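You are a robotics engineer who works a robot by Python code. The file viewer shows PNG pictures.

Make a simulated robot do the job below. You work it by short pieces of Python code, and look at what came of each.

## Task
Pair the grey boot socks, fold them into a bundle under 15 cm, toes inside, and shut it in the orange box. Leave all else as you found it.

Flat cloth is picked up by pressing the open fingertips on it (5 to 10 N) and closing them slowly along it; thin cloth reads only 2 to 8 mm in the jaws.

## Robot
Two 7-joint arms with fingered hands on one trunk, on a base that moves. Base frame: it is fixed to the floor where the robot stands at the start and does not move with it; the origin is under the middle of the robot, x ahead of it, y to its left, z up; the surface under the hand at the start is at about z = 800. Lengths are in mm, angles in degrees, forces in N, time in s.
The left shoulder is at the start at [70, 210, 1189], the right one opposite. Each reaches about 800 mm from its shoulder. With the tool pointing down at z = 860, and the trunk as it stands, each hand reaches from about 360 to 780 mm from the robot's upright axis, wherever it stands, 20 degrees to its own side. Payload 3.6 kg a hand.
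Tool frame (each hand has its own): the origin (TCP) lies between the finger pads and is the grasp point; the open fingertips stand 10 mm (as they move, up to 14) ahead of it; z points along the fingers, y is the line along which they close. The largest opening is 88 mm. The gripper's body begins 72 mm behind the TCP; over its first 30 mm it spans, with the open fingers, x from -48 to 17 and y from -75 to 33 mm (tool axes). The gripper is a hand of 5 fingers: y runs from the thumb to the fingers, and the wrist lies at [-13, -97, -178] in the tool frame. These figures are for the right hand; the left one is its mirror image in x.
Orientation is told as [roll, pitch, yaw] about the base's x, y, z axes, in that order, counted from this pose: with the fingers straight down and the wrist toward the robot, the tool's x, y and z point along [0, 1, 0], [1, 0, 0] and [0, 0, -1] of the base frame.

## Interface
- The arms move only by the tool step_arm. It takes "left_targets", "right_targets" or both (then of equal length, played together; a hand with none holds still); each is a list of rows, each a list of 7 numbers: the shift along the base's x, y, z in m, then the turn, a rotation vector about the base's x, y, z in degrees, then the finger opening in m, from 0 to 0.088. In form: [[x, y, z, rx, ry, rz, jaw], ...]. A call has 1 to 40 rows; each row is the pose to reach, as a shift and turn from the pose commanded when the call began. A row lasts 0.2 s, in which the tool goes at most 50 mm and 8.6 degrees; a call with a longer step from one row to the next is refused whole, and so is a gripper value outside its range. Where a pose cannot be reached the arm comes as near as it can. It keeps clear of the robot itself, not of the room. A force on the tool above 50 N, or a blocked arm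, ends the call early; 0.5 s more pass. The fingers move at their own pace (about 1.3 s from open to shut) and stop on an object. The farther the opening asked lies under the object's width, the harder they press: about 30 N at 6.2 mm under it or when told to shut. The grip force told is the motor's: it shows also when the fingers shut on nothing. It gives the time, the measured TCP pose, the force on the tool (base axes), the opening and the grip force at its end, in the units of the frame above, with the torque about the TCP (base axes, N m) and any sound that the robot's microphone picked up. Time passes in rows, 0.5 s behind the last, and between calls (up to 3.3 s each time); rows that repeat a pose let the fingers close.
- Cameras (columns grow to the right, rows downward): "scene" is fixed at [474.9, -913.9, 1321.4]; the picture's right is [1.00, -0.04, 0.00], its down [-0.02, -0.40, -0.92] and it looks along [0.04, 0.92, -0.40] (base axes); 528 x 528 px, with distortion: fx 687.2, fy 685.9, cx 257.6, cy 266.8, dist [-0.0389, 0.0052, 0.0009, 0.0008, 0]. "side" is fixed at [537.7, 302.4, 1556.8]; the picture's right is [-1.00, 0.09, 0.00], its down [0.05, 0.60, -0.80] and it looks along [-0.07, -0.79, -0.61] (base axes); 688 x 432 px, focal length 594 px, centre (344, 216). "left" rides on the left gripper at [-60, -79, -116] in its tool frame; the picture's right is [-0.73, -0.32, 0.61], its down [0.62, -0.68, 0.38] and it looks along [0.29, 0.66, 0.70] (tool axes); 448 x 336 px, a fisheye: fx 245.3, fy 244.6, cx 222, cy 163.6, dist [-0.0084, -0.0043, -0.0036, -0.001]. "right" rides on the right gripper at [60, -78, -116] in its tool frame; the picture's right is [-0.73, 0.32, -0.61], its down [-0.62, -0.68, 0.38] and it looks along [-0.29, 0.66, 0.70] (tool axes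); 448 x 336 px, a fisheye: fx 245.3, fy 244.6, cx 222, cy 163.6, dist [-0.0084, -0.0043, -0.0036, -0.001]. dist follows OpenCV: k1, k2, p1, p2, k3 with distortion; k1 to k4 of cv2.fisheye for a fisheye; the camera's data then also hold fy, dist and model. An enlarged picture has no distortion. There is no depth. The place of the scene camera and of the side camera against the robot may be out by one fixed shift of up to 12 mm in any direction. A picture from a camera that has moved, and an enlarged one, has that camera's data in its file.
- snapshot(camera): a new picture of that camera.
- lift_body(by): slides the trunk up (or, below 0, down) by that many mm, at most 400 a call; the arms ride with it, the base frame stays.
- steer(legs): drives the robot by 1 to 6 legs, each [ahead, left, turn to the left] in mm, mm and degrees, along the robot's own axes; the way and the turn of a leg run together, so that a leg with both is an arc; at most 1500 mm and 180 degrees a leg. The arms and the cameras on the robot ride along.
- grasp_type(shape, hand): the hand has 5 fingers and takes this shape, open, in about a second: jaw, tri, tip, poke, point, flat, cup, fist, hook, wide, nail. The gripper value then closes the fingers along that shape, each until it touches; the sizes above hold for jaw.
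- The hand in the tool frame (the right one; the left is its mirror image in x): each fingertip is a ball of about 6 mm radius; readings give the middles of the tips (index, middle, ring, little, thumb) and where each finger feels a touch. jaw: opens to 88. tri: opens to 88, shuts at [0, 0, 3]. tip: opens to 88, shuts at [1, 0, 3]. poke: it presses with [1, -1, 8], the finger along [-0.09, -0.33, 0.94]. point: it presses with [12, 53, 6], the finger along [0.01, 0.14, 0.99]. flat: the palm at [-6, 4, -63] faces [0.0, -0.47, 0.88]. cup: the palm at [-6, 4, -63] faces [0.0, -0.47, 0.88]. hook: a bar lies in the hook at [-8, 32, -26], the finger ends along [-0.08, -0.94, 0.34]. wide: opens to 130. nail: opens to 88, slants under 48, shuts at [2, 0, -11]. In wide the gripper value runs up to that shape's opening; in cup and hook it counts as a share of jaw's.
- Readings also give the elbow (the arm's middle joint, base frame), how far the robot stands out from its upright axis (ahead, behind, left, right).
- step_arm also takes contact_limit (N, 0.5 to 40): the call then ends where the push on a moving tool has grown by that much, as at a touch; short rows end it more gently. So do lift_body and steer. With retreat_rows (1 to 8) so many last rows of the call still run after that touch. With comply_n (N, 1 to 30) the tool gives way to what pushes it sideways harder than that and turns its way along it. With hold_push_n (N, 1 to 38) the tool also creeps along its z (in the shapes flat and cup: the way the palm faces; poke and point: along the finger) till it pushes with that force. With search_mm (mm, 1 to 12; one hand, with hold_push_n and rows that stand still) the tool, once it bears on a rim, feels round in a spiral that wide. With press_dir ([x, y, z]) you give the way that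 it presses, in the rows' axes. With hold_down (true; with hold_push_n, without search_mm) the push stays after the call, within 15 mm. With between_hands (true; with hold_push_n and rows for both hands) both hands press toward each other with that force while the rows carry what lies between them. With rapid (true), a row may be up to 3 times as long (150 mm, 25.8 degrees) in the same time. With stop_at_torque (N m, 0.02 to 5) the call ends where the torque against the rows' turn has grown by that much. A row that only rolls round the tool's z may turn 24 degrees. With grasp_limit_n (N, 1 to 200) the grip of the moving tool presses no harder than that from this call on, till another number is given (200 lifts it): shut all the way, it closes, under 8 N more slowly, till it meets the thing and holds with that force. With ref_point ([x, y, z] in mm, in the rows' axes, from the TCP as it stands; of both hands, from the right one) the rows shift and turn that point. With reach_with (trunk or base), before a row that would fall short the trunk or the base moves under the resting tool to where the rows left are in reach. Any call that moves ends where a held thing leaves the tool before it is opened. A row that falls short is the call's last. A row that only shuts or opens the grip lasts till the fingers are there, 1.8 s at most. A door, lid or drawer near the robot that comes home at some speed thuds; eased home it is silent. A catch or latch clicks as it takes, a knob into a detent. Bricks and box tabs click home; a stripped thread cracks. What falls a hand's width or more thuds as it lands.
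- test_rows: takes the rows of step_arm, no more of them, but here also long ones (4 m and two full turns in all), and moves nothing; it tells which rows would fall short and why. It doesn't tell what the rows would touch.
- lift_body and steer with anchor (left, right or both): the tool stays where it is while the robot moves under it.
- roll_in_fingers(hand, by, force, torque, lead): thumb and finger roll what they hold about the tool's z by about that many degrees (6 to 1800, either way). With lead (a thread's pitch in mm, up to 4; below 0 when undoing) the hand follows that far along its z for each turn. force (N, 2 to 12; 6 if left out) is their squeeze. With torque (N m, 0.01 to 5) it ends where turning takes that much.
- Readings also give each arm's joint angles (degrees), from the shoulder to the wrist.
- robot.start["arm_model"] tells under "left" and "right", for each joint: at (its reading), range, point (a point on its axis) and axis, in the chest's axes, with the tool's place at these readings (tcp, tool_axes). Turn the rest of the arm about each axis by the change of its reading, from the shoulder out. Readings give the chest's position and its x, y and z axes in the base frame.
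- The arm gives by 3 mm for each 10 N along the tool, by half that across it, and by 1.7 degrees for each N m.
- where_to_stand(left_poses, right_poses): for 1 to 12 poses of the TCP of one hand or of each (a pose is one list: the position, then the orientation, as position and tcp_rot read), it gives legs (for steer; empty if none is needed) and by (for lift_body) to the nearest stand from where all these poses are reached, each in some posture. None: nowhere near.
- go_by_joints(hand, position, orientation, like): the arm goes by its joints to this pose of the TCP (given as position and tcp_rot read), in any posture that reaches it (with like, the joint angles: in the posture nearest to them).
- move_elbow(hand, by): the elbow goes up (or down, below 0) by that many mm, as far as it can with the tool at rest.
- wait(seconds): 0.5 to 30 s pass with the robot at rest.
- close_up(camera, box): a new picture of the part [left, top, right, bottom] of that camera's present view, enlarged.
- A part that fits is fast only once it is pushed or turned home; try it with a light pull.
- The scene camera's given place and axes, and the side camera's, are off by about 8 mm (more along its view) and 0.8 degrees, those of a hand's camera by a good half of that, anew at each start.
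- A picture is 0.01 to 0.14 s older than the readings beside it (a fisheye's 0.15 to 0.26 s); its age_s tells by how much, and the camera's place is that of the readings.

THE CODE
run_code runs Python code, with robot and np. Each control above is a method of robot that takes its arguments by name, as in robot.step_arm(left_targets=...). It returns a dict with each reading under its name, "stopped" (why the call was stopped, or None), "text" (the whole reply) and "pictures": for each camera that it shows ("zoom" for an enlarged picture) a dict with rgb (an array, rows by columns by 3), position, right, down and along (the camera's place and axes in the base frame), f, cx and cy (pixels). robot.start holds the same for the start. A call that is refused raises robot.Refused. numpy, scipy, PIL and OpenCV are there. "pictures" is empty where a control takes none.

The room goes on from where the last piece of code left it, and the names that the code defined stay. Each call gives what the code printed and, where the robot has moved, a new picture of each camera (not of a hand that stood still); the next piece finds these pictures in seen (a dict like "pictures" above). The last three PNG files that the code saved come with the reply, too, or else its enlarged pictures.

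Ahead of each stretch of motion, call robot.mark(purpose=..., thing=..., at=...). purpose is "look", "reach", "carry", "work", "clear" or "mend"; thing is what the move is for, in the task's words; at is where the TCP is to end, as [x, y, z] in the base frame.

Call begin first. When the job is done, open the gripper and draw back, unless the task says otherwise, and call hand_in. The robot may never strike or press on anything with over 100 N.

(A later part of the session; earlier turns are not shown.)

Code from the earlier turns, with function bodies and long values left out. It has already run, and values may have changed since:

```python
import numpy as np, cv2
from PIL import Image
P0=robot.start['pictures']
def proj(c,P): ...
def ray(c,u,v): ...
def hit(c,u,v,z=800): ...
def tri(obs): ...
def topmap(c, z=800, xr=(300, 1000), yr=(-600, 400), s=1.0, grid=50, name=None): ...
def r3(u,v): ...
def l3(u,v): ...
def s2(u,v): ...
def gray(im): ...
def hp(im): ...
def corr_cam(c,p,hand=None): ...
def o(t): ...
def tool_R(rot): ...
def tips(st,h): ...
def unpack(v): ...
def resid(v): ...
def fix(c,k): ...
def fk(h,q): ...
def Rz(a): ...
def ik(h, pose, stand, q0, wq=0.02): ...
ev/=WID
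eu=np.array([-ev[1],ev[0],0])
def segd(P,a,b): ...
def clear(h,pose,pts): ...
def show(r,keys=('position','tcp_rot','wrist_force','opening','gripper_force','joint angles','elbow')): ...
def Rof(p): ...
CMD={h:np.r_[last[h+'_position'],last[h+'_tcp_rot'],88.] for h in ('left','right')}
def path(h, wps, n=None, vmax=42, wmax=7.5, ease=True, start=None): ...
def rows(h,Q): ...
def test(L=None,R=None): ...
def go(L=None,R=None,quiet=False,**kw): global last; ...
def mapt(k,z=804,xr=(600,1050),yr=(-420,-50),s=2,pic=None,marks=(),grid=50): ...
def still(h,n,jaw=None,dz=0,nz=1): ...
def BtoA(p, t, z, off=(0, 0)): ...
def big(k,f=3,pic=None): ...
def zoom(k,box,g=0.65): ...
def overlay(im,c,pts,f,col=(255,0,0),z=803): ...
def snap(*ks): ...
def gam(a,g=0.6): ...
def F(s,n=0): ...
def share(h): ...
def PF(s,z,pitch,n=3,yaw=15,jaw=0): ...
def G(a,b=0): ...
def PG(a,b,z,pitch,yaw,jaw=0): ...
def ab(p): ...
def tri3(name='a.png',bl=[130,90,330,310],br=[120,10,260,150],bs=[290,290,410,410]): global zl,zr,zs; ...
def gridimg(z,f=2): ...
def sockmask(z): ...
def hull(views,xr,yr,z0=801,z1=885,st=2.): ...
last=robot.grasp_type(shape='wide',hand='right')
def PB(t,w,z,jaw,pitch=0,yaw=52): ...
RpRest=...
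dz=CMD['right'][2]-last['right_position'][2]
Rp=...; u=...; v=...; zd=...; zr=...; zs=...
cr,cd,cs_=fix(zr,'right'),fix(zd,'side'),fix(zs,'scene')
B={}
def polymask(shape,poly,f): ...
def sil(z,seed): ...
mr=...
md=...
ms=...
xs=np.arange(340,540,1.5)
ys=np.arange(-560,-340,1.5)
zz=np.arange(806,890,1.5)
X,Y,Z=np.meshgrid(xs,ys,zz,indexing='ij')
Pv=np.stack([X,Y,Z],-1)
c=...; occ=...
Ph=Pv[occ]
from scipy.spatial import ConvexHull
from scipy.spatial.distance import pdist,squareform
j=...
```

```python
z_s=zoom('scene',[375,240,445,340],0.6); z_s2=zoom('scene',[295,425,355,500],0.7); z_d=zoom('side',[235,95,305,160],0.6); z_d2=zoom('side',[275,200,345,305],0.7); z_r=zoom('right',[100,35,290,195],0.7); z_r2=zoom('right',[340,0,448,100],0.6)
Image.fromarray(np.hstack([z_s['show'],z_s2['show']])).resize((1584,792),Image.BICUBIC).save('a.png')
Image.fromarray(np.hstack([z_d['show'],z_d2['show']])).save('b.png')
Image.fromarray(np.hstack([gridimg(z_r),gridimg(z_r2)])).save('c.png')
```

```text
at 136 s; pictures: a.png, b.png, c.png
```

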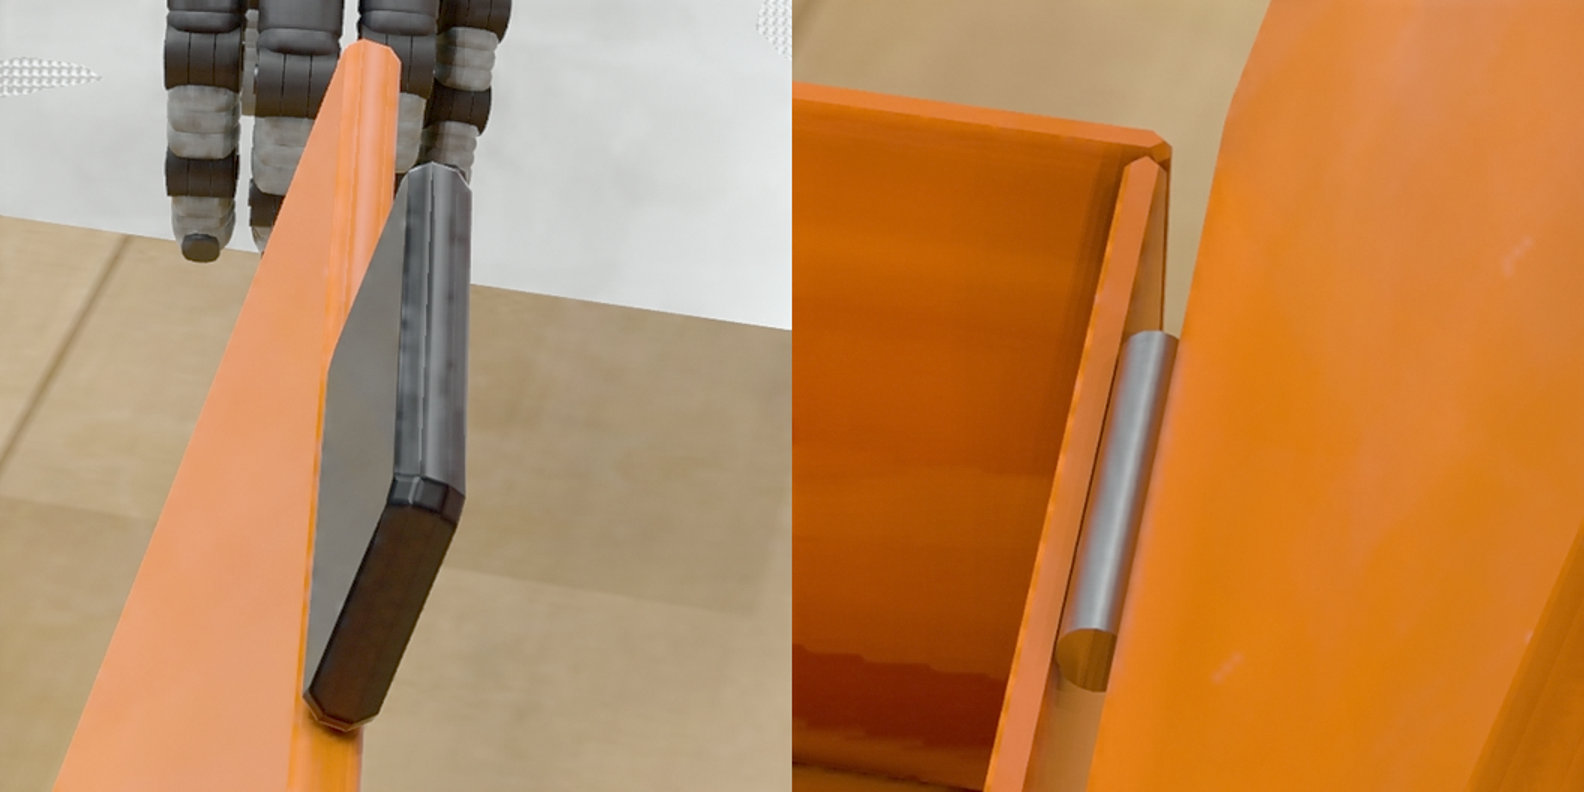

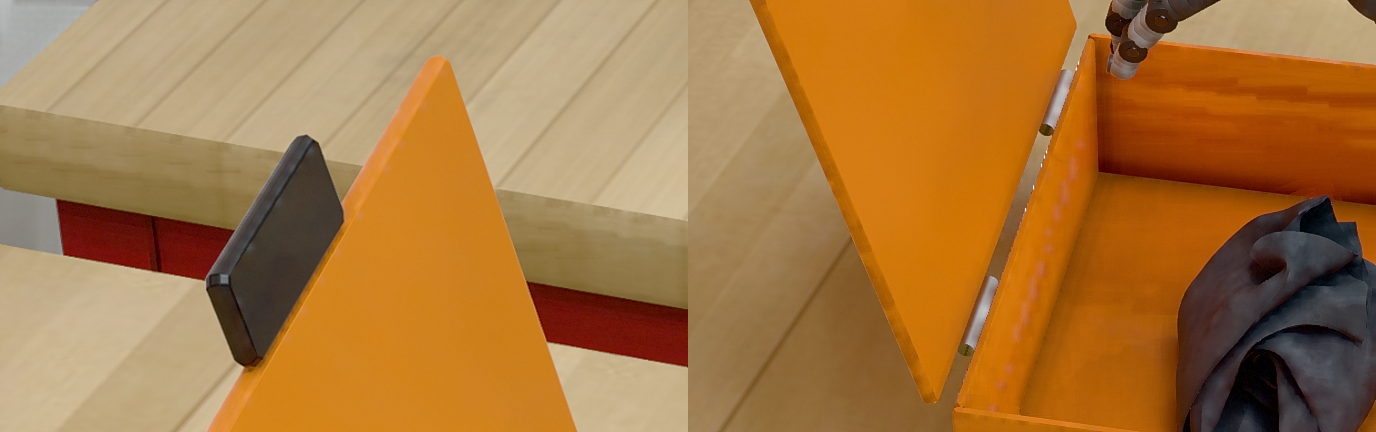

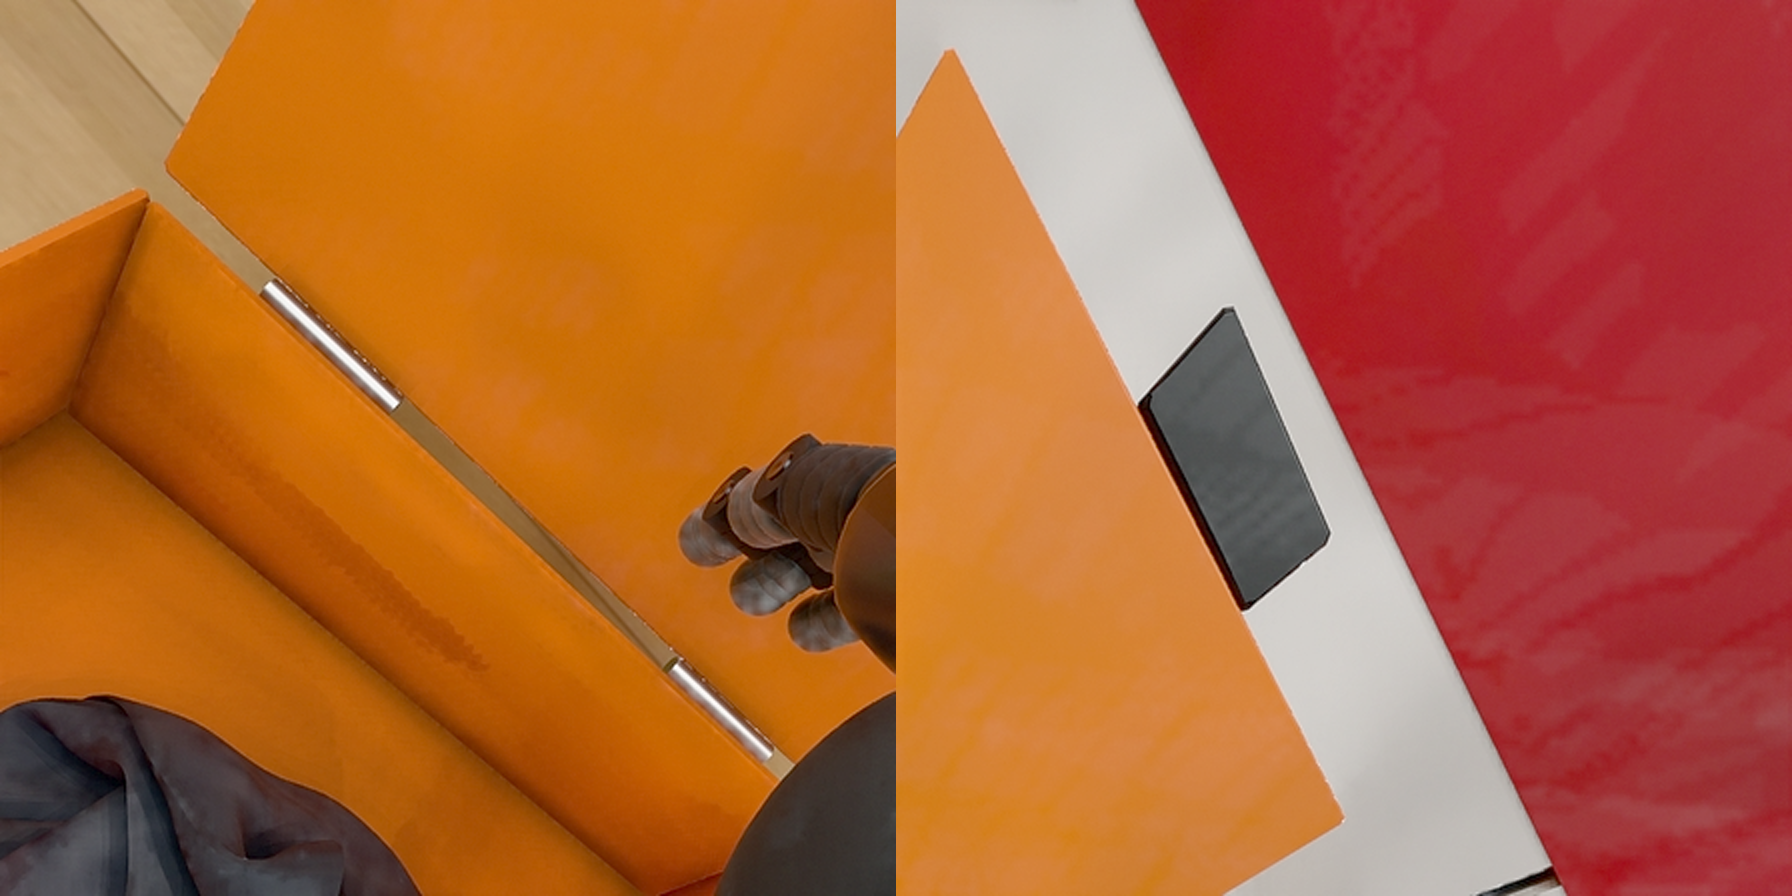

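```python
S1,S2,D1,D2,R1,R2=fix(z_s,'scene'),fix(z_s2,'scene'),fix(z_d,'side'),fix(z_d2,'side'),fix(z_r,'right'),fix(z_r2,'right')
K={}
for n,ob in {'tabTL':[(S1,438/1.5,170/1.5),(D1,218,280),(R2,(1232-896)/2,310/2)],'tabTR':[(S1,425/1.5,490/1.5),(D1,308,138),(R2,(1328-896)/2,540/2)],
             'tabBL':[(D1,248,364),(R2,(1143-896)/2,403/2)],'tabBR':[(S1,338/1.5,715/1.5),(R2,(1245-896)/2,606/2)],
             'lidTL':[(S1,370/1.5,48/1.5),(R2,(951-896)/2,50/2)],'lidTR':[(D1,440,60),(R2,(1342-896)/2,822/2)],
             'h1L':[(S2,(1152-792)/1.5,352/1.5),(D2,965-688,350),(R1,268/2,287/2)],'h1R':[(S2,(1088-792)/1.5,660/1.5),(D2,992-688,282),(R1,397/2,405/2)],
             'h2L':[(D2,1046-688,130),(R1,671/2,664/2)],'h2R':[(D2,1068-688,73),(R1,772/2,755/2)],
             'rimFL':[(S2,(1160-792)/1.5,140/1.5),(D2,957-688,409),(R1,143/2,193/2)]}.items():
    p,e=tri(ob); K[n]=p; print(n,p,e)
ax=K['h2R']-K['h1L']; print('hinge dir',np.degrees(np.arctan2(ax[1],ax[0]))+90)
Hc=(K['h1L']+K['h2R']+K['h1R']+K['h2L'])/4; print(Hc)
for n in ('tabTL','tabTR','tabBL','tabBR','lidTL','lidTR','rimFL'):
    d=K[n]-Hc; print(n,'u %.1f v %.1f z %.1f r %.1f ang %.1f'%(d@eu,d@ev,d[2],np.hypot(d@eu,d[2]),np.degrees(np.arctan2(d[2],-d@eu))))
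```

```text
tabTL [ 618.2 -465.5 1121.5] [0.3 0.4 0.3]
tabTR [ 600.3 -529.8 1121.4] [0.3 0.2 0.1]
tabBL [ 613.3 -463.4 1100.6] [0.  0.1]
tabBR [ 595.7 -528.2 1100.6] [0.4 0.4]
lidTL [ 636.1 -377.7 1098.1] [0.2 0.2]
lidTR [ 570.5 -613.6 1098.4] [0.5 0.5]
h1L [ 568.9 -393.8  887.9] [0.5 0.7 0.9]
h1R [ 558.1 -432.5  887.9] [0.2 1.  1. ]
h2L [ 532.2 -528.3  888.2] [0.9 0.9]
h2R [ 520.7 -566.9  889.8] [1.3 1.3]
rimFL [ 573.  -362.3  887. ] [1.  0.7 0.7]
hinge dir -15.559954991416063
[ 544.975 -480.375  888.45 ]
tabTL u 66.8 v -33.5 z 233.0 r 242.4 ang 106.0
tabTR u 66.3 v 33.2 z 233.0 r 242.2 ang 105.9
tabBL u 61.5 v -34.3 z 212.1 r 220.9 ang 106.2
tabBR u 61.5 v 32.9 z 212.1 r 220.9 ang 106.2
lidTL u 61.0 v -123.0 z 209.6 r 218.4 ang 106.2
lidTR u 59.6 v 121.9 z 210.0 r 218.2 ang 105.8
rimFL u -3.9 v -121.3 z -1.5 r 4.2 ang -20.4
at 136 s; pictures: none, as the robot has not moved
```

```python
YB=-15.4; eu=np.array([np.cos(np.radians(YB)),np.sin(np.radians(YB)),0]); ev=np.array([eu[1],-eu[0],0])
def PL(ang,pitch,jaw,r=233,v=-5,yaw=YB):
    a=np.radians(ang); p=Hc-r*np.cos(a)*eu+np.array([0,0,r*np.sin(a)])+v*ev
    return list(p)+[0,pitch,yaw,jaw]
def arc(p0,p1,angs,jaw=14,yaw1=YB):
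    return [PL(a,p0+(p1-p0)*(106-a)/106,jaw,yaw=YB+(yaw1-YB)*(106-a)/106) for a in angs]
for p0,p1 in ((-8,-58),(-15,-50),(0,-60)):
    appr=path('right',[[455,-465,1060,0,p0/2,YB,60],[535,-474,1158,0,p0,YB,44],PL(106,p0,40,r=272),PL(106,p0,40)],n=14)
    A=np.r_[appr,arc(p0,p1,np.linspace(106,0,23)[1:])]
    print(p0,p1,robot.test_rows(right_targets=rows('right',A))['text'])
q=np.array(last['right_joint angles']); sd=(255.5,119.3,-41.8,last['chest position'][2]); print(sd)
appr=path('right',[[455,-465,1060,0,-4,YB,60],[535,-474,1158,0,-8,YB,44],PL(106,-8,40,r=272),PL(106,-8,40)],n=14)
for p in np.r_[appr,arc(-8,-58,np.linspace(106,0,23)[1:])][::3]:
    q,e1,e2,pts=ik('right',p,sd,q); print(p.round(),q.round(),round(e1,1),pts[3].round())
```

```text
-8 -58 every row is in reach
right fingertips at the last pose, as now bent (base frame): [[349.0, -415.0, 951.0], [347.0, -430.0, 952.0], [340.0, -443.0, 953.0], [319.0, -453.0, 956.0], [275.0, -401.0, 832.0]]
-15 -50 every row is in reach
right fingertips at the last pose, as now bent (base frame): [[358.0, -418.0, 947.0], [355.0, -433.0, 947.0], [349.0, -446.0, 949.0], [328.0, -455.0, 955.0], [269.0, -400.0, 839.0]]
0 -60 every row is in reach
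right fingertips at the last pose, as now bent (base frame): [[347.0, -415.0, 952.0], [344.0, -430.0, 953.0], [338.0, -442.0, 954.0], [317.0, -452.0, 957.0], [277.0, -402.0, 830.0]]
(255.5, 119.3, -41.8, 1193.2)
[ 431. -469.  962.    0.   -1.  -13.  117.] [ 76.  75. -83. 105.  83. -47.   2.] 0.0 [  55. -371. 1171.]
[ 446. -465. 1033.    0.   -3.  -15.   70.] [ 82.  75. -79. 107.  85. -54.   7.] 0.0 [  58. -373. 1186.]
[ 490. -468. 1126.    0.   -7.  -15.   49.] [ 92.  66. -75. 100.  88. -63.   9.] 0.0 [ 101. -386. 1207.]
[ 578. -484. 1156.    0.   -8.  -15.   42.] [ 96.  49. -75.  81.  86. -64.   7.] 0.0 [ 192. -392. 1223.]
[ 615. -495. 1132.    0.   -8.  -15.   40.] [ 93.  43. -77.  72.  85. -61.   4.] 0.0 [ 227. -388. 1216.]
[ 571. -482. 1120.    0.  -13.  -15.   14.] [ 90.  55. -76.  89.  82. -55.  10.] 0.0 [ 163. -394. 1201.]
[ 515. -467. 1119.    0.  -19.  -15.   14.] [ 87.  69. -75. 106.  81. -46.  13.] 0.0 [  86. -383. 1194.]
[ 460. -452. 1104.    0.  -26.  -15.   14.] [ 82.  84. -77. 118.  79. -33.  14.] 0.0 [  14. -352. 1193.]
[ 411. -438. 1075.    0.  -33.  -15.   14.] [ 78.  97. -84. 126.  78. -15.  11.] 0.0 [ -40. -311. 1199.]
[ 371. -427. 1034.    0.  -40.  -15.   14.] [ 69. 104. -91. 128.  69.   7.  12.] 0.0 [ -66. -283. 1211.]
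[ 341. -419.  984.    0.  -47.  -15.   14.] [  65.  104. -104.  124.   68.   28.    3.] 0.0 [ -67. -283. 1208.]
[ 325. -415.  927.    0.  -53.  -15.   14.] [  59.   95. -113.  114.   69.   50.   -3.] 0.0 [ -41. -310. 1186.]
at 136 s; pictures: scene, side
```

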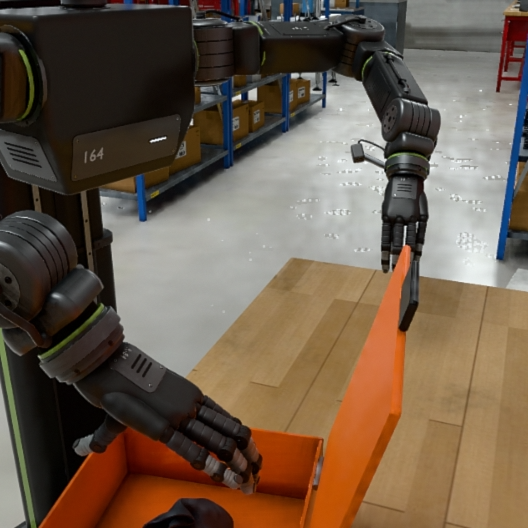

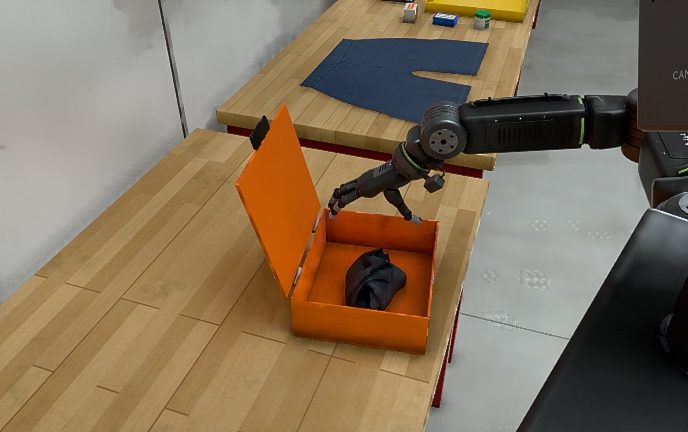

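```python
robot.mark(purpose='reach',thing='tab of the orange box lid',at=PL(106,-8,40)[:3])
last=robot.grasp_type(shape='jaw',hand='right'); CMD['right'][6]=88
go(None,path('right',[[432,-495,1005,0,-1,-14,70],[448,-510,1070,0,-3,YB,56]],n=7))
pp=snap('right'); c=fix(pp['right'],'right'); u,v=proj(c,[430,-445,830]); print(u,v,c['position'])
zr2=zoom('right',[int(u-60),int(v-60),int(u+60),int(v+60)],0.55)
Image.fromarray(np.hstack([gam(mapt('right',z=z_,xr=(340,540),yr=(-560,-340),s=4,pic={'right':zr2})) for z_ in (815,)])).save('m.png')
Image.fromarray(gridimg(zr2)).save('a.png')
```

```text
t 139.5 stopped None
  left {'position': [724.0, 9.2, 921.9], 'tcp_rot': [0.0, 0.0, -105.0], 'wrist_force': [-0.3, 0.1, 0.3], 'opening': 54.1, 'gripper_force': 0.1, 'joint angles': [92.3, 75.3, -110.7, 120.0, 97.4, -39.2, -26.9], 'elbow': [718.9, 377.6, 1188.2]}
  right {'position': [448.2, -510.3, 1066.8], 'tcp_rot': [0.1, -3.0, -15.2], 'wrist_force': [-0.2, -0.5, 0.1], 'opening': 56.4, 'gripper_force': 0.0, 'joint angles': [87.9, 70.8, -78.8, 94.7, 92.1, -59.1, -3.2], 'elbow': [76.9, -376.5, 1194.1]}
66.74057389562842 250.45400036370052 [ 384.20238922 -431.43333178 1177.75090927]
at 140 s; pictures: scene, right, side, m.png, a.png
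```

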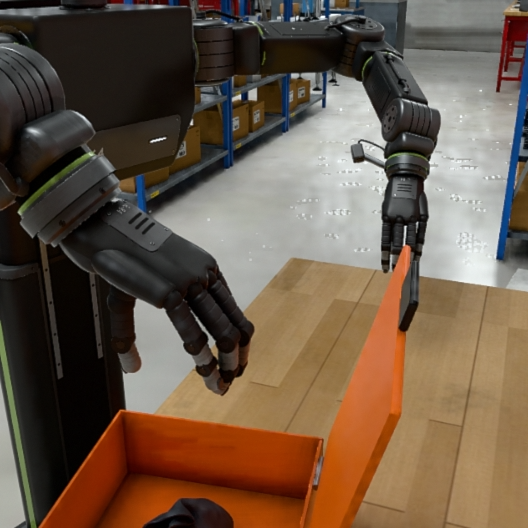

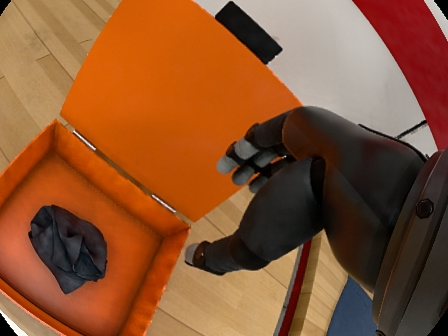

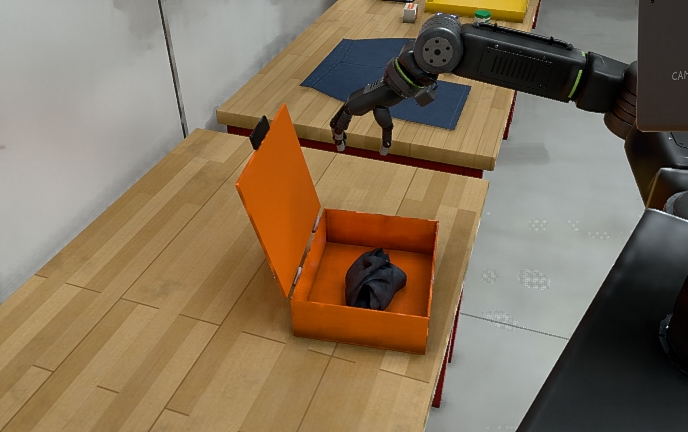

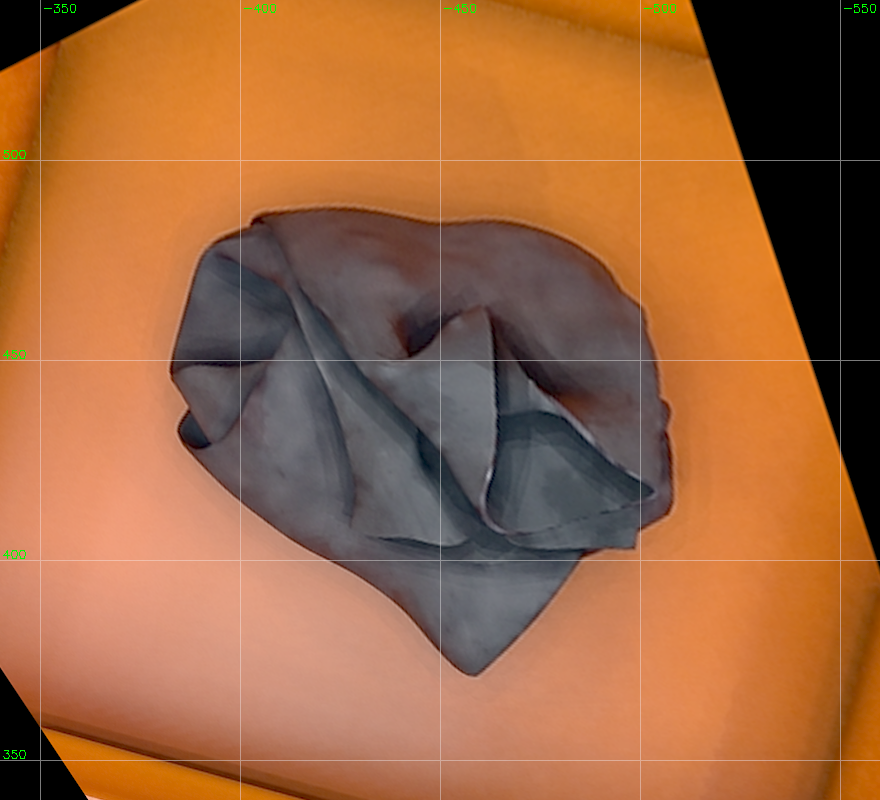

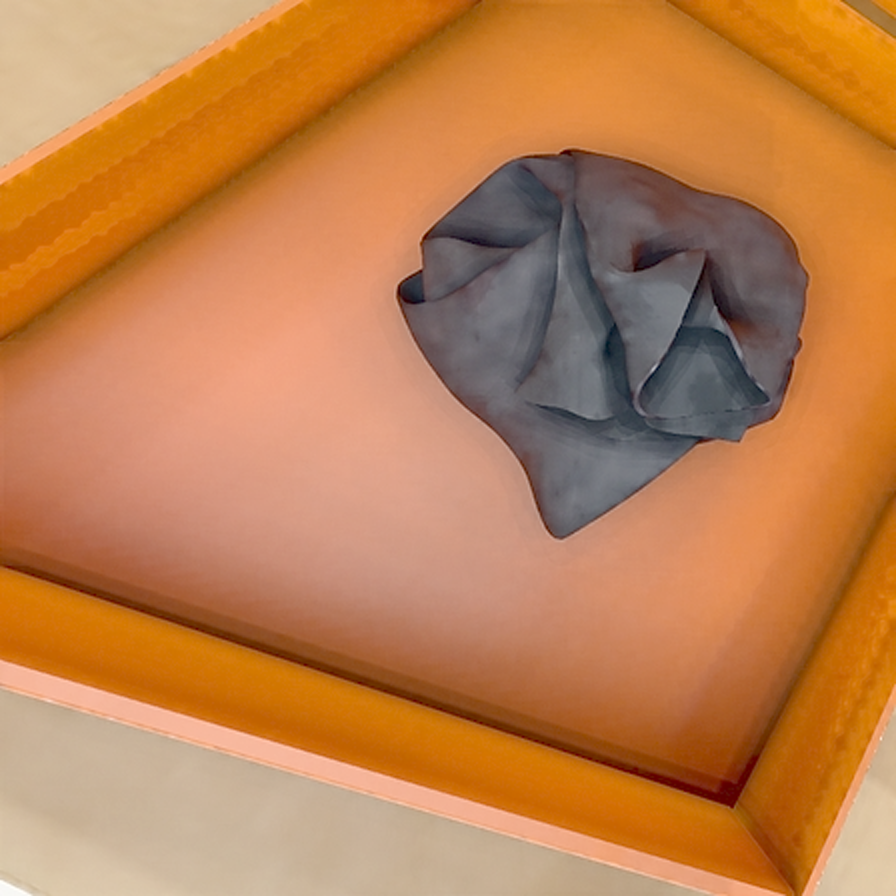

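```python
CMD['right'][:3]=last['right_position']
Rp=path('right',[[490,-500,1135,0,-6,YB,48],[560,-488,1160,0,-8,YB,42],PL(106,-8,40,r=268),PL(106,-8,36,r=234)],n=13)
t=robot.test_rows(right_targets=rows('right',Rp))['text']; print(t)
if t.startswith('every row'):
    go(None,Rp)
    def lidco(p):
        d=np.array(p)-Hc; return np.round([np.hypot(d@eu,d[2]),np.degrees(np.arctan2(d[2],-d@eu)),d@ev],1)
    print([lidco(p) for p in tips(last,'right')],lidco(last['right_position']))
    za=zoom('scene',[345,215,465,335],0.55); zb=zoom('side',[215,75,335,160],0.55)
    Image.fromarray(cv2.resize(za['show'],None,fx=1.5,fy=1.5)).save('a.png'); Image.fromarray(zb['show']).save('b.png')
```

```text
every row is in reach
right fingertips at the last pose, as now bent (base frame): [[643.0, -497.0, 1115.0], [639.0, -511.0, 1116.0], [636.0, -524.0, 1119.0], [632.0, -537.0, 1130.0], [576.0, -484.0, 1106.0]]
t 142.7 stopped None
  left {'position': [724.2, 9.6, 921.8], 'tcp_rot': [0.0, 0.0, -105.0], 'wrist_force': [-0.5, 1.3, -0.8], 'opening': 54.1, 'gripper_force': 0.0, 'joint angles': [91.3, 75.5, -109.5, 120.1, 97.1, -39.5, -26.8], 'elbow': [719.8, 378.8, 1185.6]}
  right {'position': [608.8, -491.8, 1114.0], 'tcp_rot': [-0.2, -8.2, -15.0], 'wrist_force': [0.4, 0.0, -0.4], 'opening': 35.7, 'gripper_force': 0.0, 'joint angles': [93.2, 44.9, -79.3, 75.3, 85.5, -57.9, 4.4], 'elbow': [218.6, -388.0, 1209.4]}
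[array([242.3, 111.7, -11.3]), array([243.3, 111.5,   3.3]), array([245.8, 111.2,  16.2]), array([255.1, 110.4,  30.1]), array([222.2, 100.5,  -5.3])] [234.6 106.   -5.9]
at 143 s; pictures: scene, right, side, a.png, b.png
```

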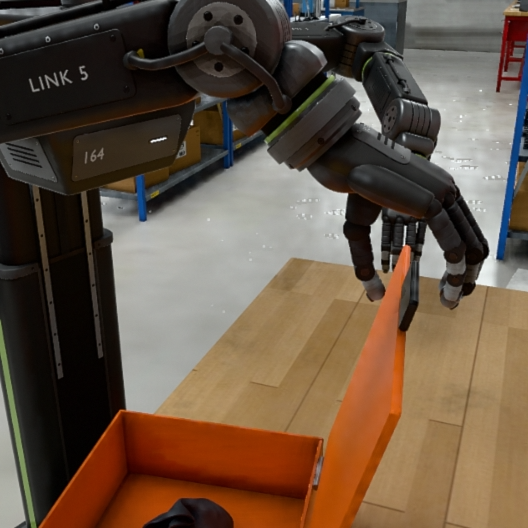

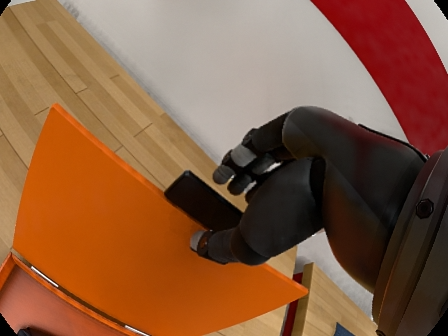

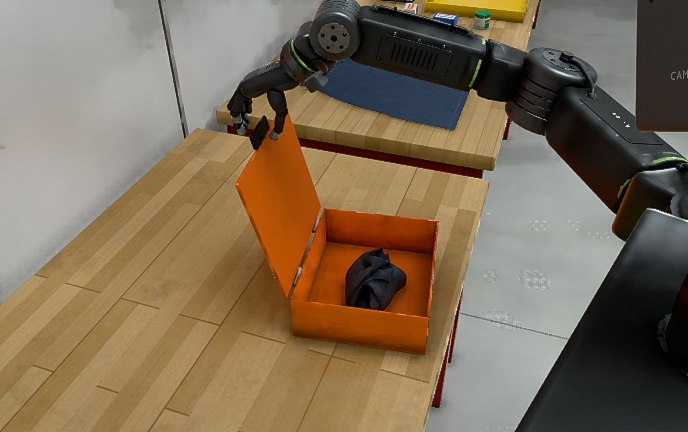

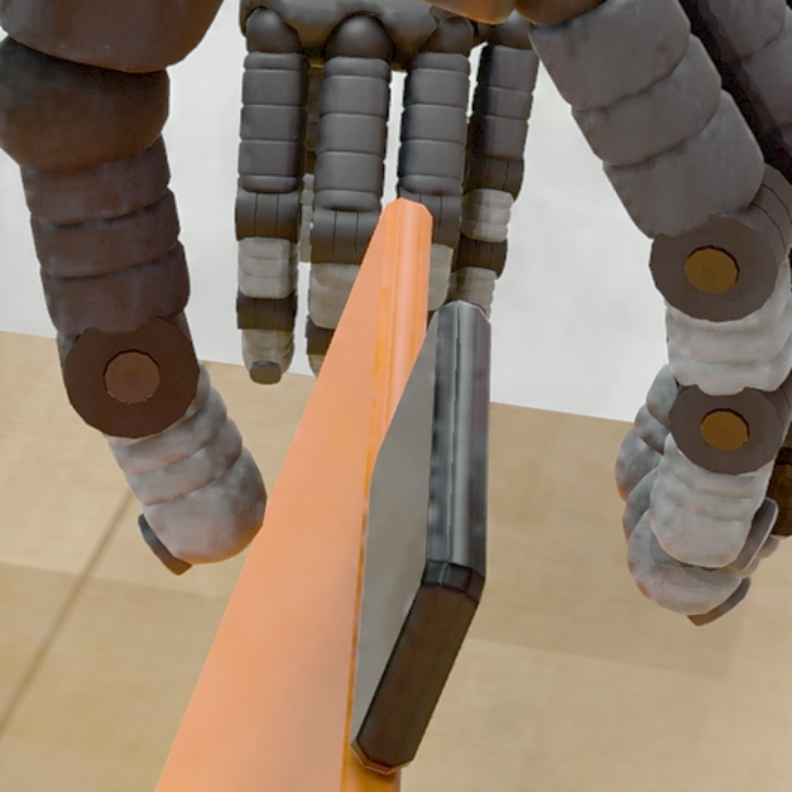

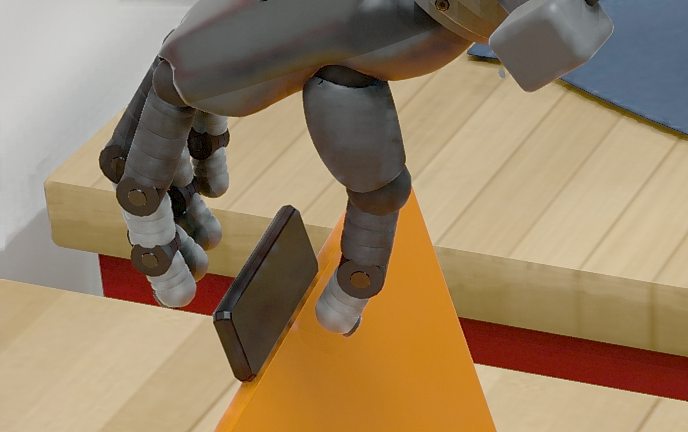

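```python
robot.mark(purpose='work',thing='shut the lid of the orange box',at=PL(0,-58,13)[:3])
def arc(angs,jaw=13,r=232): return np.array([PL(a,-8-50*(106-a)/106,jaw,r=r) for a in angs])
Q=np.r_[[PL(106,-8,o_,r=233) for o_ in (28,20,13,13)],arc(np.linspace(106,92,9)[1:])]
go(None,Q,contact_limit=8); print([lidco(p) for p in tips(last,'right')],lidco(last['right_position']))
```

```text
t 146.8 stopped None
  left {'position': [724.1, 9.4, 921.9], 'tcp_rot': [0.0, 0.0, -105.0], 'wrist_force': [0.6, -0.1, 0.2], 'opening': 54.1, 'gripper_force': 0.0, 'joint angles': [91.3, 75.4, -109.5, 120.0, 97.2, -39.5, -26.8], 'elbow': [719.8, 378.8, 1185.6]}
  right {'position': [553.7, -477.3, 1121.5], 'tcp_rot': [0.0, -14.7, -15.5], 'wrist_force': [1.3, -0.5, 0.4], 'opening': 15.1, 'gripper_force': 0.0, 'joint angles': [90.4, 59.2, -76.8, 94.2, 82.3, -52.3, 11.0], 'elbow': [139.7, -388.0, 1200.0]}
[array([234.6,  94.9, -11. ]), array([234.7,  95.1,   3.8]), array([237.7,  94.9,  17.7]), array([248.2,  94.6,  30.5]), array([228. ,  88.8,  -5.5])] [233.2  91.9  -5.3]
at 147 s; pictures: scene, right, side
```

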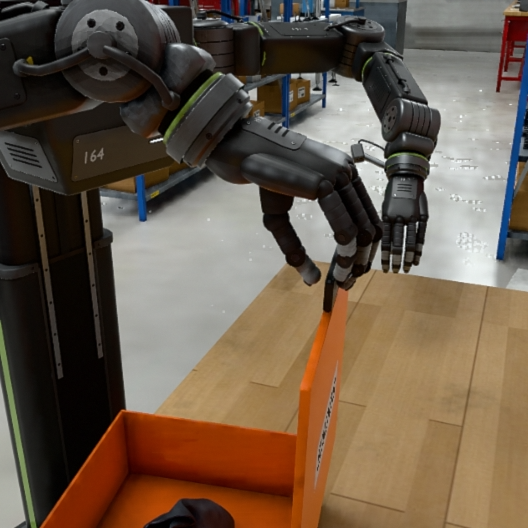

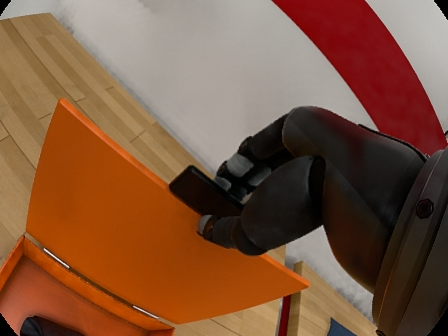

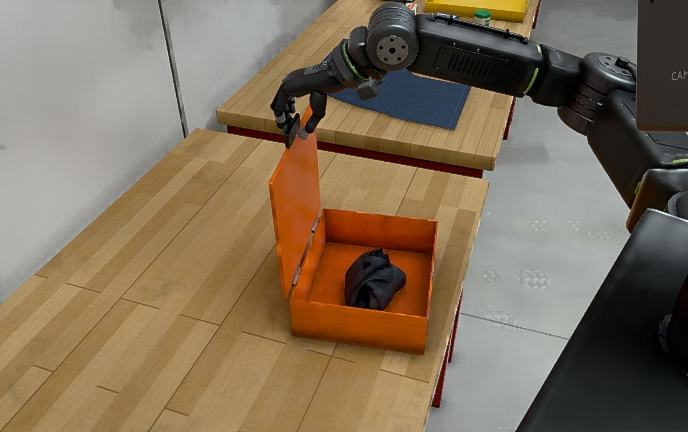

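```python
CMD['right']=np.array(arc([92])[0])
tt=np.linspace(0,1,25)[1:]; tt=0.55*tt+0.45*(0.5-0.5*np.cos(np.pi*tt))
Q=np.array([PL(a,-8-50*(106-a)/106,13,r=231) for a in 92-(92-8)*tt])
t=robot.test_rows(right_targets=rows('right',Q))['text']; print(t)
if t.startswith('every row'):
    go(None,Q); print([lidco(p) for p in tips(last,'right')],lidco(last['right_position']))
    zb=zoom('side',[380,190,500,300],0.55); za=zoom('right',[140,120,320,300],0.55)
    Image.fromarray(gridimg(za)).save('a.png'); Image.fromarray(gridimg(zb,1.5)).save('b.png')
```

```text
every row is in reach
right fingertips at the last pose, as now bent (base frame): [[336.0, -413.0, 929.0], [333.0, -426.0, 930.0], [327.0, -439.0, 931.0], [317.0, -450.0, 939.0], [320.0, -413.0, 909.0]]
t 152.2 stopped None
  left {'position': [724.4, 9.6, 922.1], 'tcp_rot': [0.0, 0.0, -105.0], 'wrist_force': [0.4, -1.1, 0.0], 'opening': 54.1, 'gripper_force': 0.0, 'joint angles': [91.2, 75.2, -109.5, 119.8, 97.3, -39.4, -26.9], 'elbow': [718.3, 379.8, 1185.1]}
  right {'position': [325.1, -415.6, 920.4], 'tcp_rot': [-0.2, -54.2, -15.1], 'wrist_force': [0.3, 0.3, -1.1], 'opening': 13.1, 'gripper_force': 0.1, 'joint angles': [41.8, 93.5, -97.9, 112.0, 69.8, 53.2, -3.5], 'elbow': [-34.6, -314.1, 1182.8]}
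   right_touch [None, None, None, None, [0.2, -10.5, -7.8]]
[array([223.7,  10.4,  -9.8]), array([223.1,  10.6,   5. ]), array([225.7,  11. ,  18.9]), array([234.3,  12.6,  31.7]), array([234.3,   4.7,  -4.3])] [231.4   7.9  -4.1]
at 152 s; pictures: scene, right, side, a.png, b.png
```

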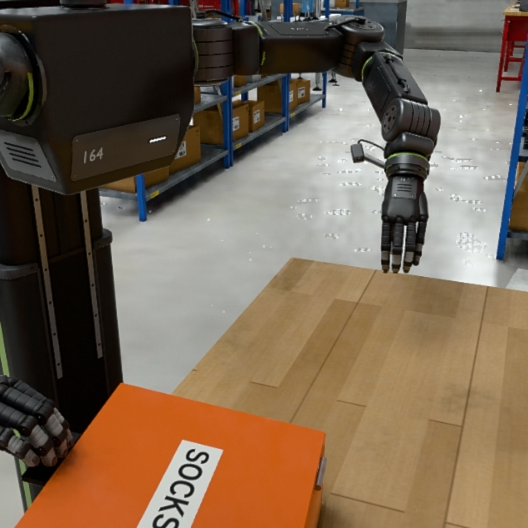

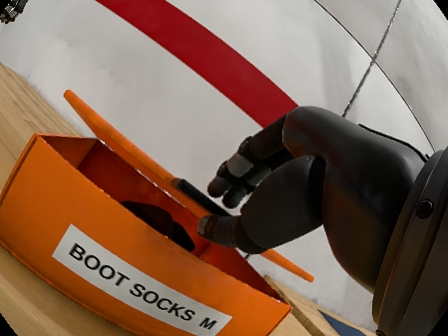

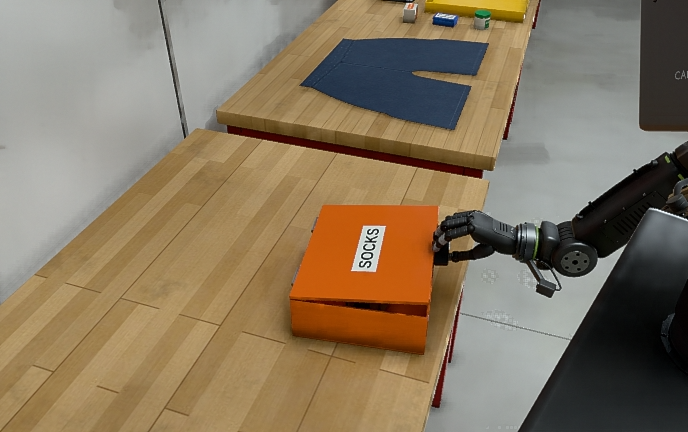

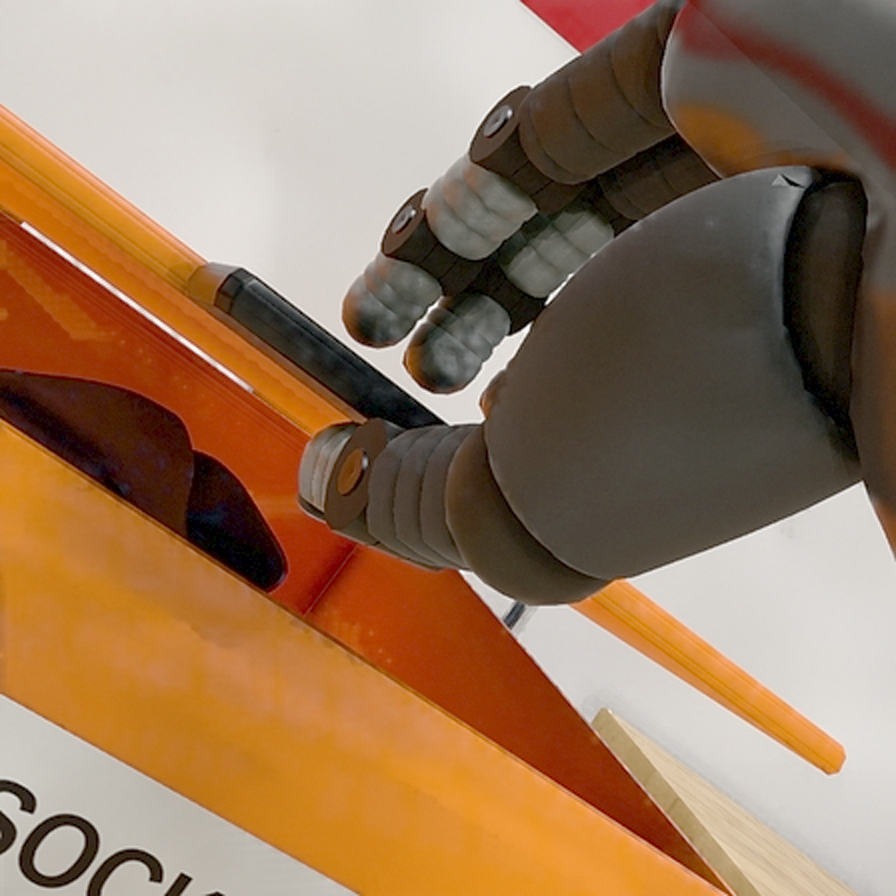

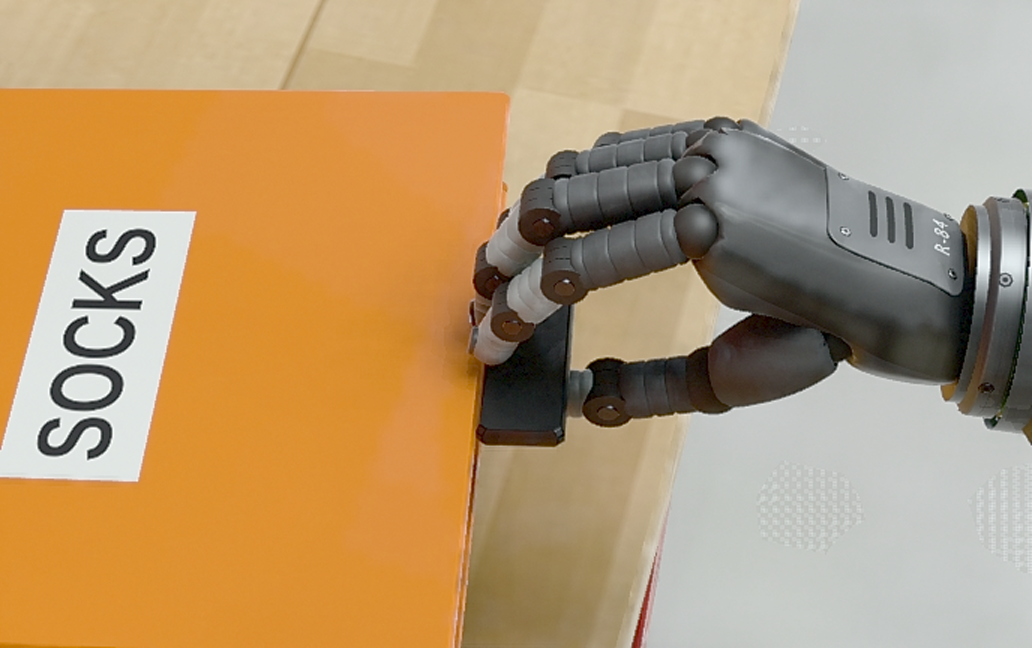

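```python
Q=np.array([PL(a,-54.5,13,r=231) for a in (6.5,5,3.7,2.6,1.7,1.0,0.4)])
go(None,Q,contact_limit=4); print([lidco(p) for p in tips(last,'right')],lidco(last['right_position'])); print(last['text'][-700:])
za=zoom('right',[0,60,300,336],0.6); Image.fromarray(gridimg(za)).save('a.png')
```

```text
t 154.2 stopped None
  left {'position': [724.4, 9.5, 922.1], 'tcp_rot': [0.0, 0.0, -105.0], 'wrist_force': [0.9, -0.2, 0.2], 'opening': 54.1, 'gripper_force': 0.1, 'joint angles': [91.2, 75.3, -109.5, 119.8, 97.3, -39.4, -26.9], 'elbow': [718.3, 379.8, 1185.1]}
  right {'position': [324.3, -414.8, 889.7], 'tcp_rot': [0.1, -54.7, -15.4], 'wrist_force': [0.3, 0.6, 0.3], 'opening': 15.3, 'gripper_force': 0.1, 'joint angles': [39.4, 88.7, -99.5, 106.5, 69.6, 57.7, -4.1], 'elbow': [-23.8, -322.8, 1163.0]}
[array([221.3,   2.5, -10.3]), array([220.6,   2.7,   4.5]), array([223. ,   3.2,  18.4]), array([230.7,   5. ,  31.2]), array([236.4,  -2.5,  -4.3])] [230.2   0.3  -4.6]
-54.7, -15.4]
right_wrist_force: [0.3, 0.6, 0.3]
right_ft_torque: [0.0, 0.02, -0.01]
right_opening: 15.3
right_gripper_force: 0.1
right_shape: jaw
right_fingertips: [[5.7, 12.2, 2.5], [-9.1, 13.1, 2.7], [-23.0, 13.5, -0.4], [-35.8, 15.6, -10.7], [-0.3, -12.8, 1.7]]
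right_joint angles: [39.4, 88.7, -99.5, 106.5, 69.6, 57.7, -4.1]
right_elbow: [-23.8, -322.8, 1163.0]
right joints allow a turn about the tool's z of: [100.0, -230.0]
trunk travel left (down, up): [-729.0, 211.0]
robot x, y, heading: [255.5, 119.4, -41.8]
stands out: [479.0, 267.0, 569.0, 575.0]
chest position: [255.7, 119.3, 1194.0]
chest axes: [[0.746, -0.666, -0.0016], [0.666, 0.746, 0.0004], [0.001, -0.0013, 1.0]]
heard: click
at 154 s; pictures: scene, right, side, a.png
```

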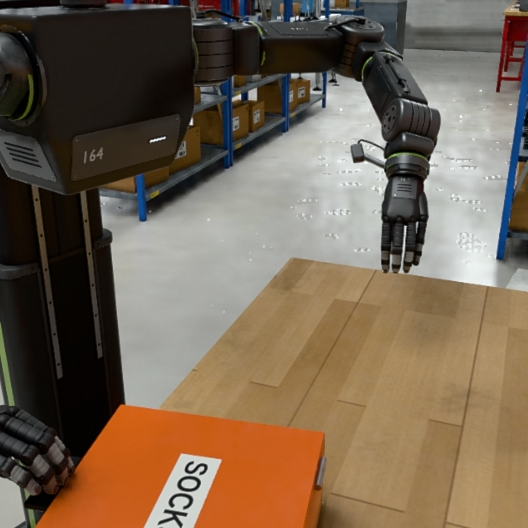

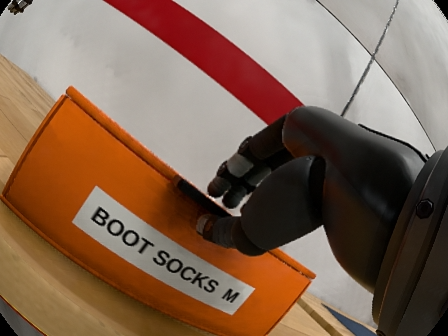

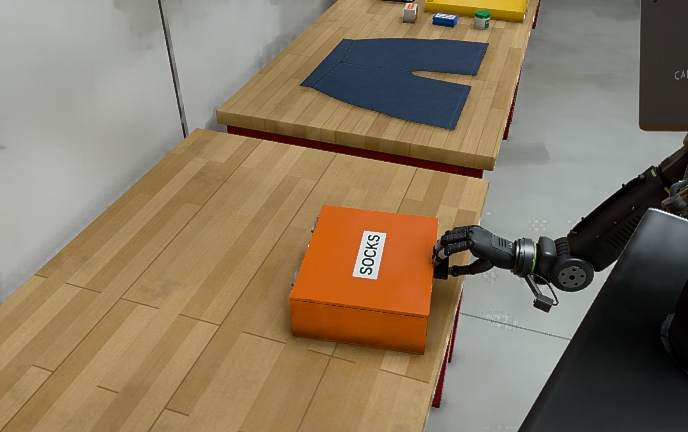

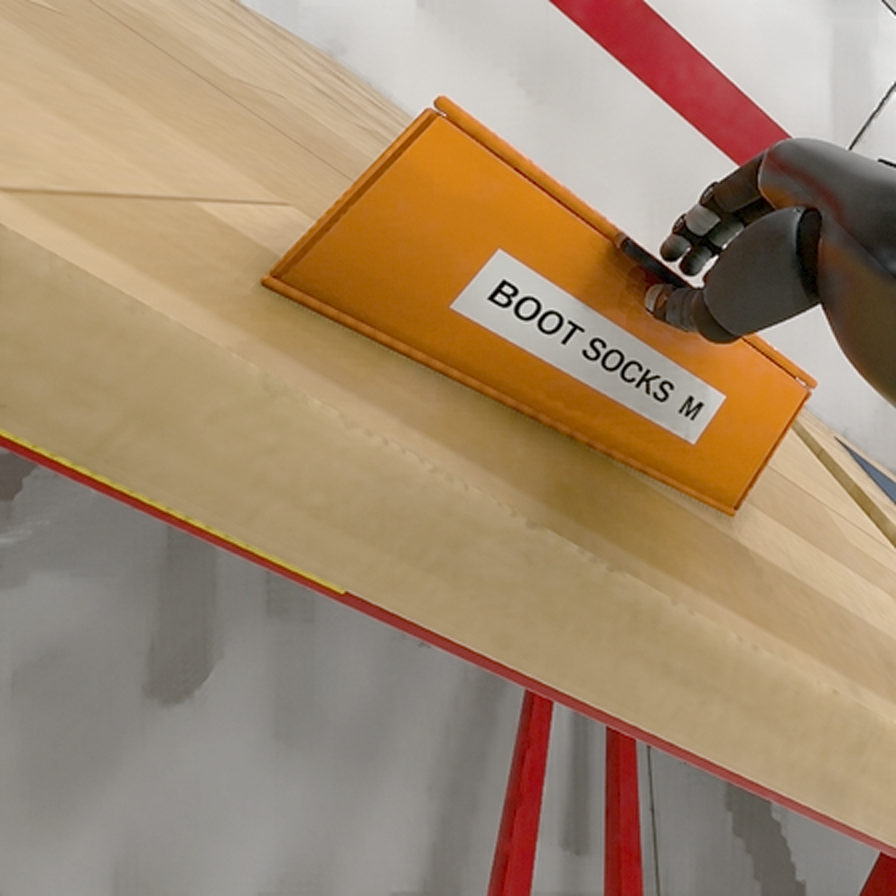

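```python
robot.mark(purpose='clear',thing='orange box',at=[255,-410,985])
c=CMD['right'].copy()
Q=still('right',3,jaw=32)
Rp=path('right',[list(c[:3]-35*eu+[0,0,3])+[0,-52,YB,44],list(c[:3]-62*eu+[0,-6,35])+[0,-42,YB,62],[255,-410,985,0,-25,-20,88]],start=Q[-1],n=11)
Rp=np.r_[Q,Rp]
t=robot.test_rows(right_targets=rows('right',Rp))['text']; print(t)
if t.startswith('every row'):
    go(None,Rp); print(last['text'][-200:])
    zb=zoom('side',[270,185,470,365],0.7); za=zoom('scene',[10,380,350,528],0.7)
    Image.fromarray(gridimg(zb,1.5)).save('b.png')
```

```text
every row is in reach
right fingertips at the last pose, as now bent (base frame): [[268.0, -410.0, 988.0], [264.0, -423.0, 988.0], [258.0, -436.0, 991.0], [251.0, -447.0, 1001.0], [245.0, -406.0, 978.0]]
t 158.1 stopped None
  left {'position': [724.6, 9.6, 921.9], 'tcp_rot': [0.0, 0.0, -105.0], 'wrist_force': [0.0, -0.4, -0.7], 'opening': 54.1, 'gripper_force': 0.0, 'joint angles': [91.2, 75.2, -109.6, 119.7, 97.3, -39.4, -27.0], 'elbow': [720.1, 374.2, 1185.4]}
  right {'position': [254.8, -408.6, 986.0], 'tcp_rot': [0.0, -25.1, -19.8], 'wrist_force': [0.3, -0.1, -0.1], 'opening': 83.3, 'gripper_force': 0.0, 'joint angles': [35.6, 121.7, -77.4, 130.4, 60.9, 17.7, 21.2], 'elbow': [-72.8, -237.8, 1306.7]}
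 y, heading: [255.5, 119.4, -41.8]
stands out: [480.0, 267.0, 569.0, 554.0]
chest position: [255.6, 119.8, 1194.3]
chest axes: [[0.746, -0.666, -0.0013], [0.666, 0.746, 0.0001], [0.0009, -0.001, 1.0]]
at 158 s; pictures: scene, right, side, b.png
```

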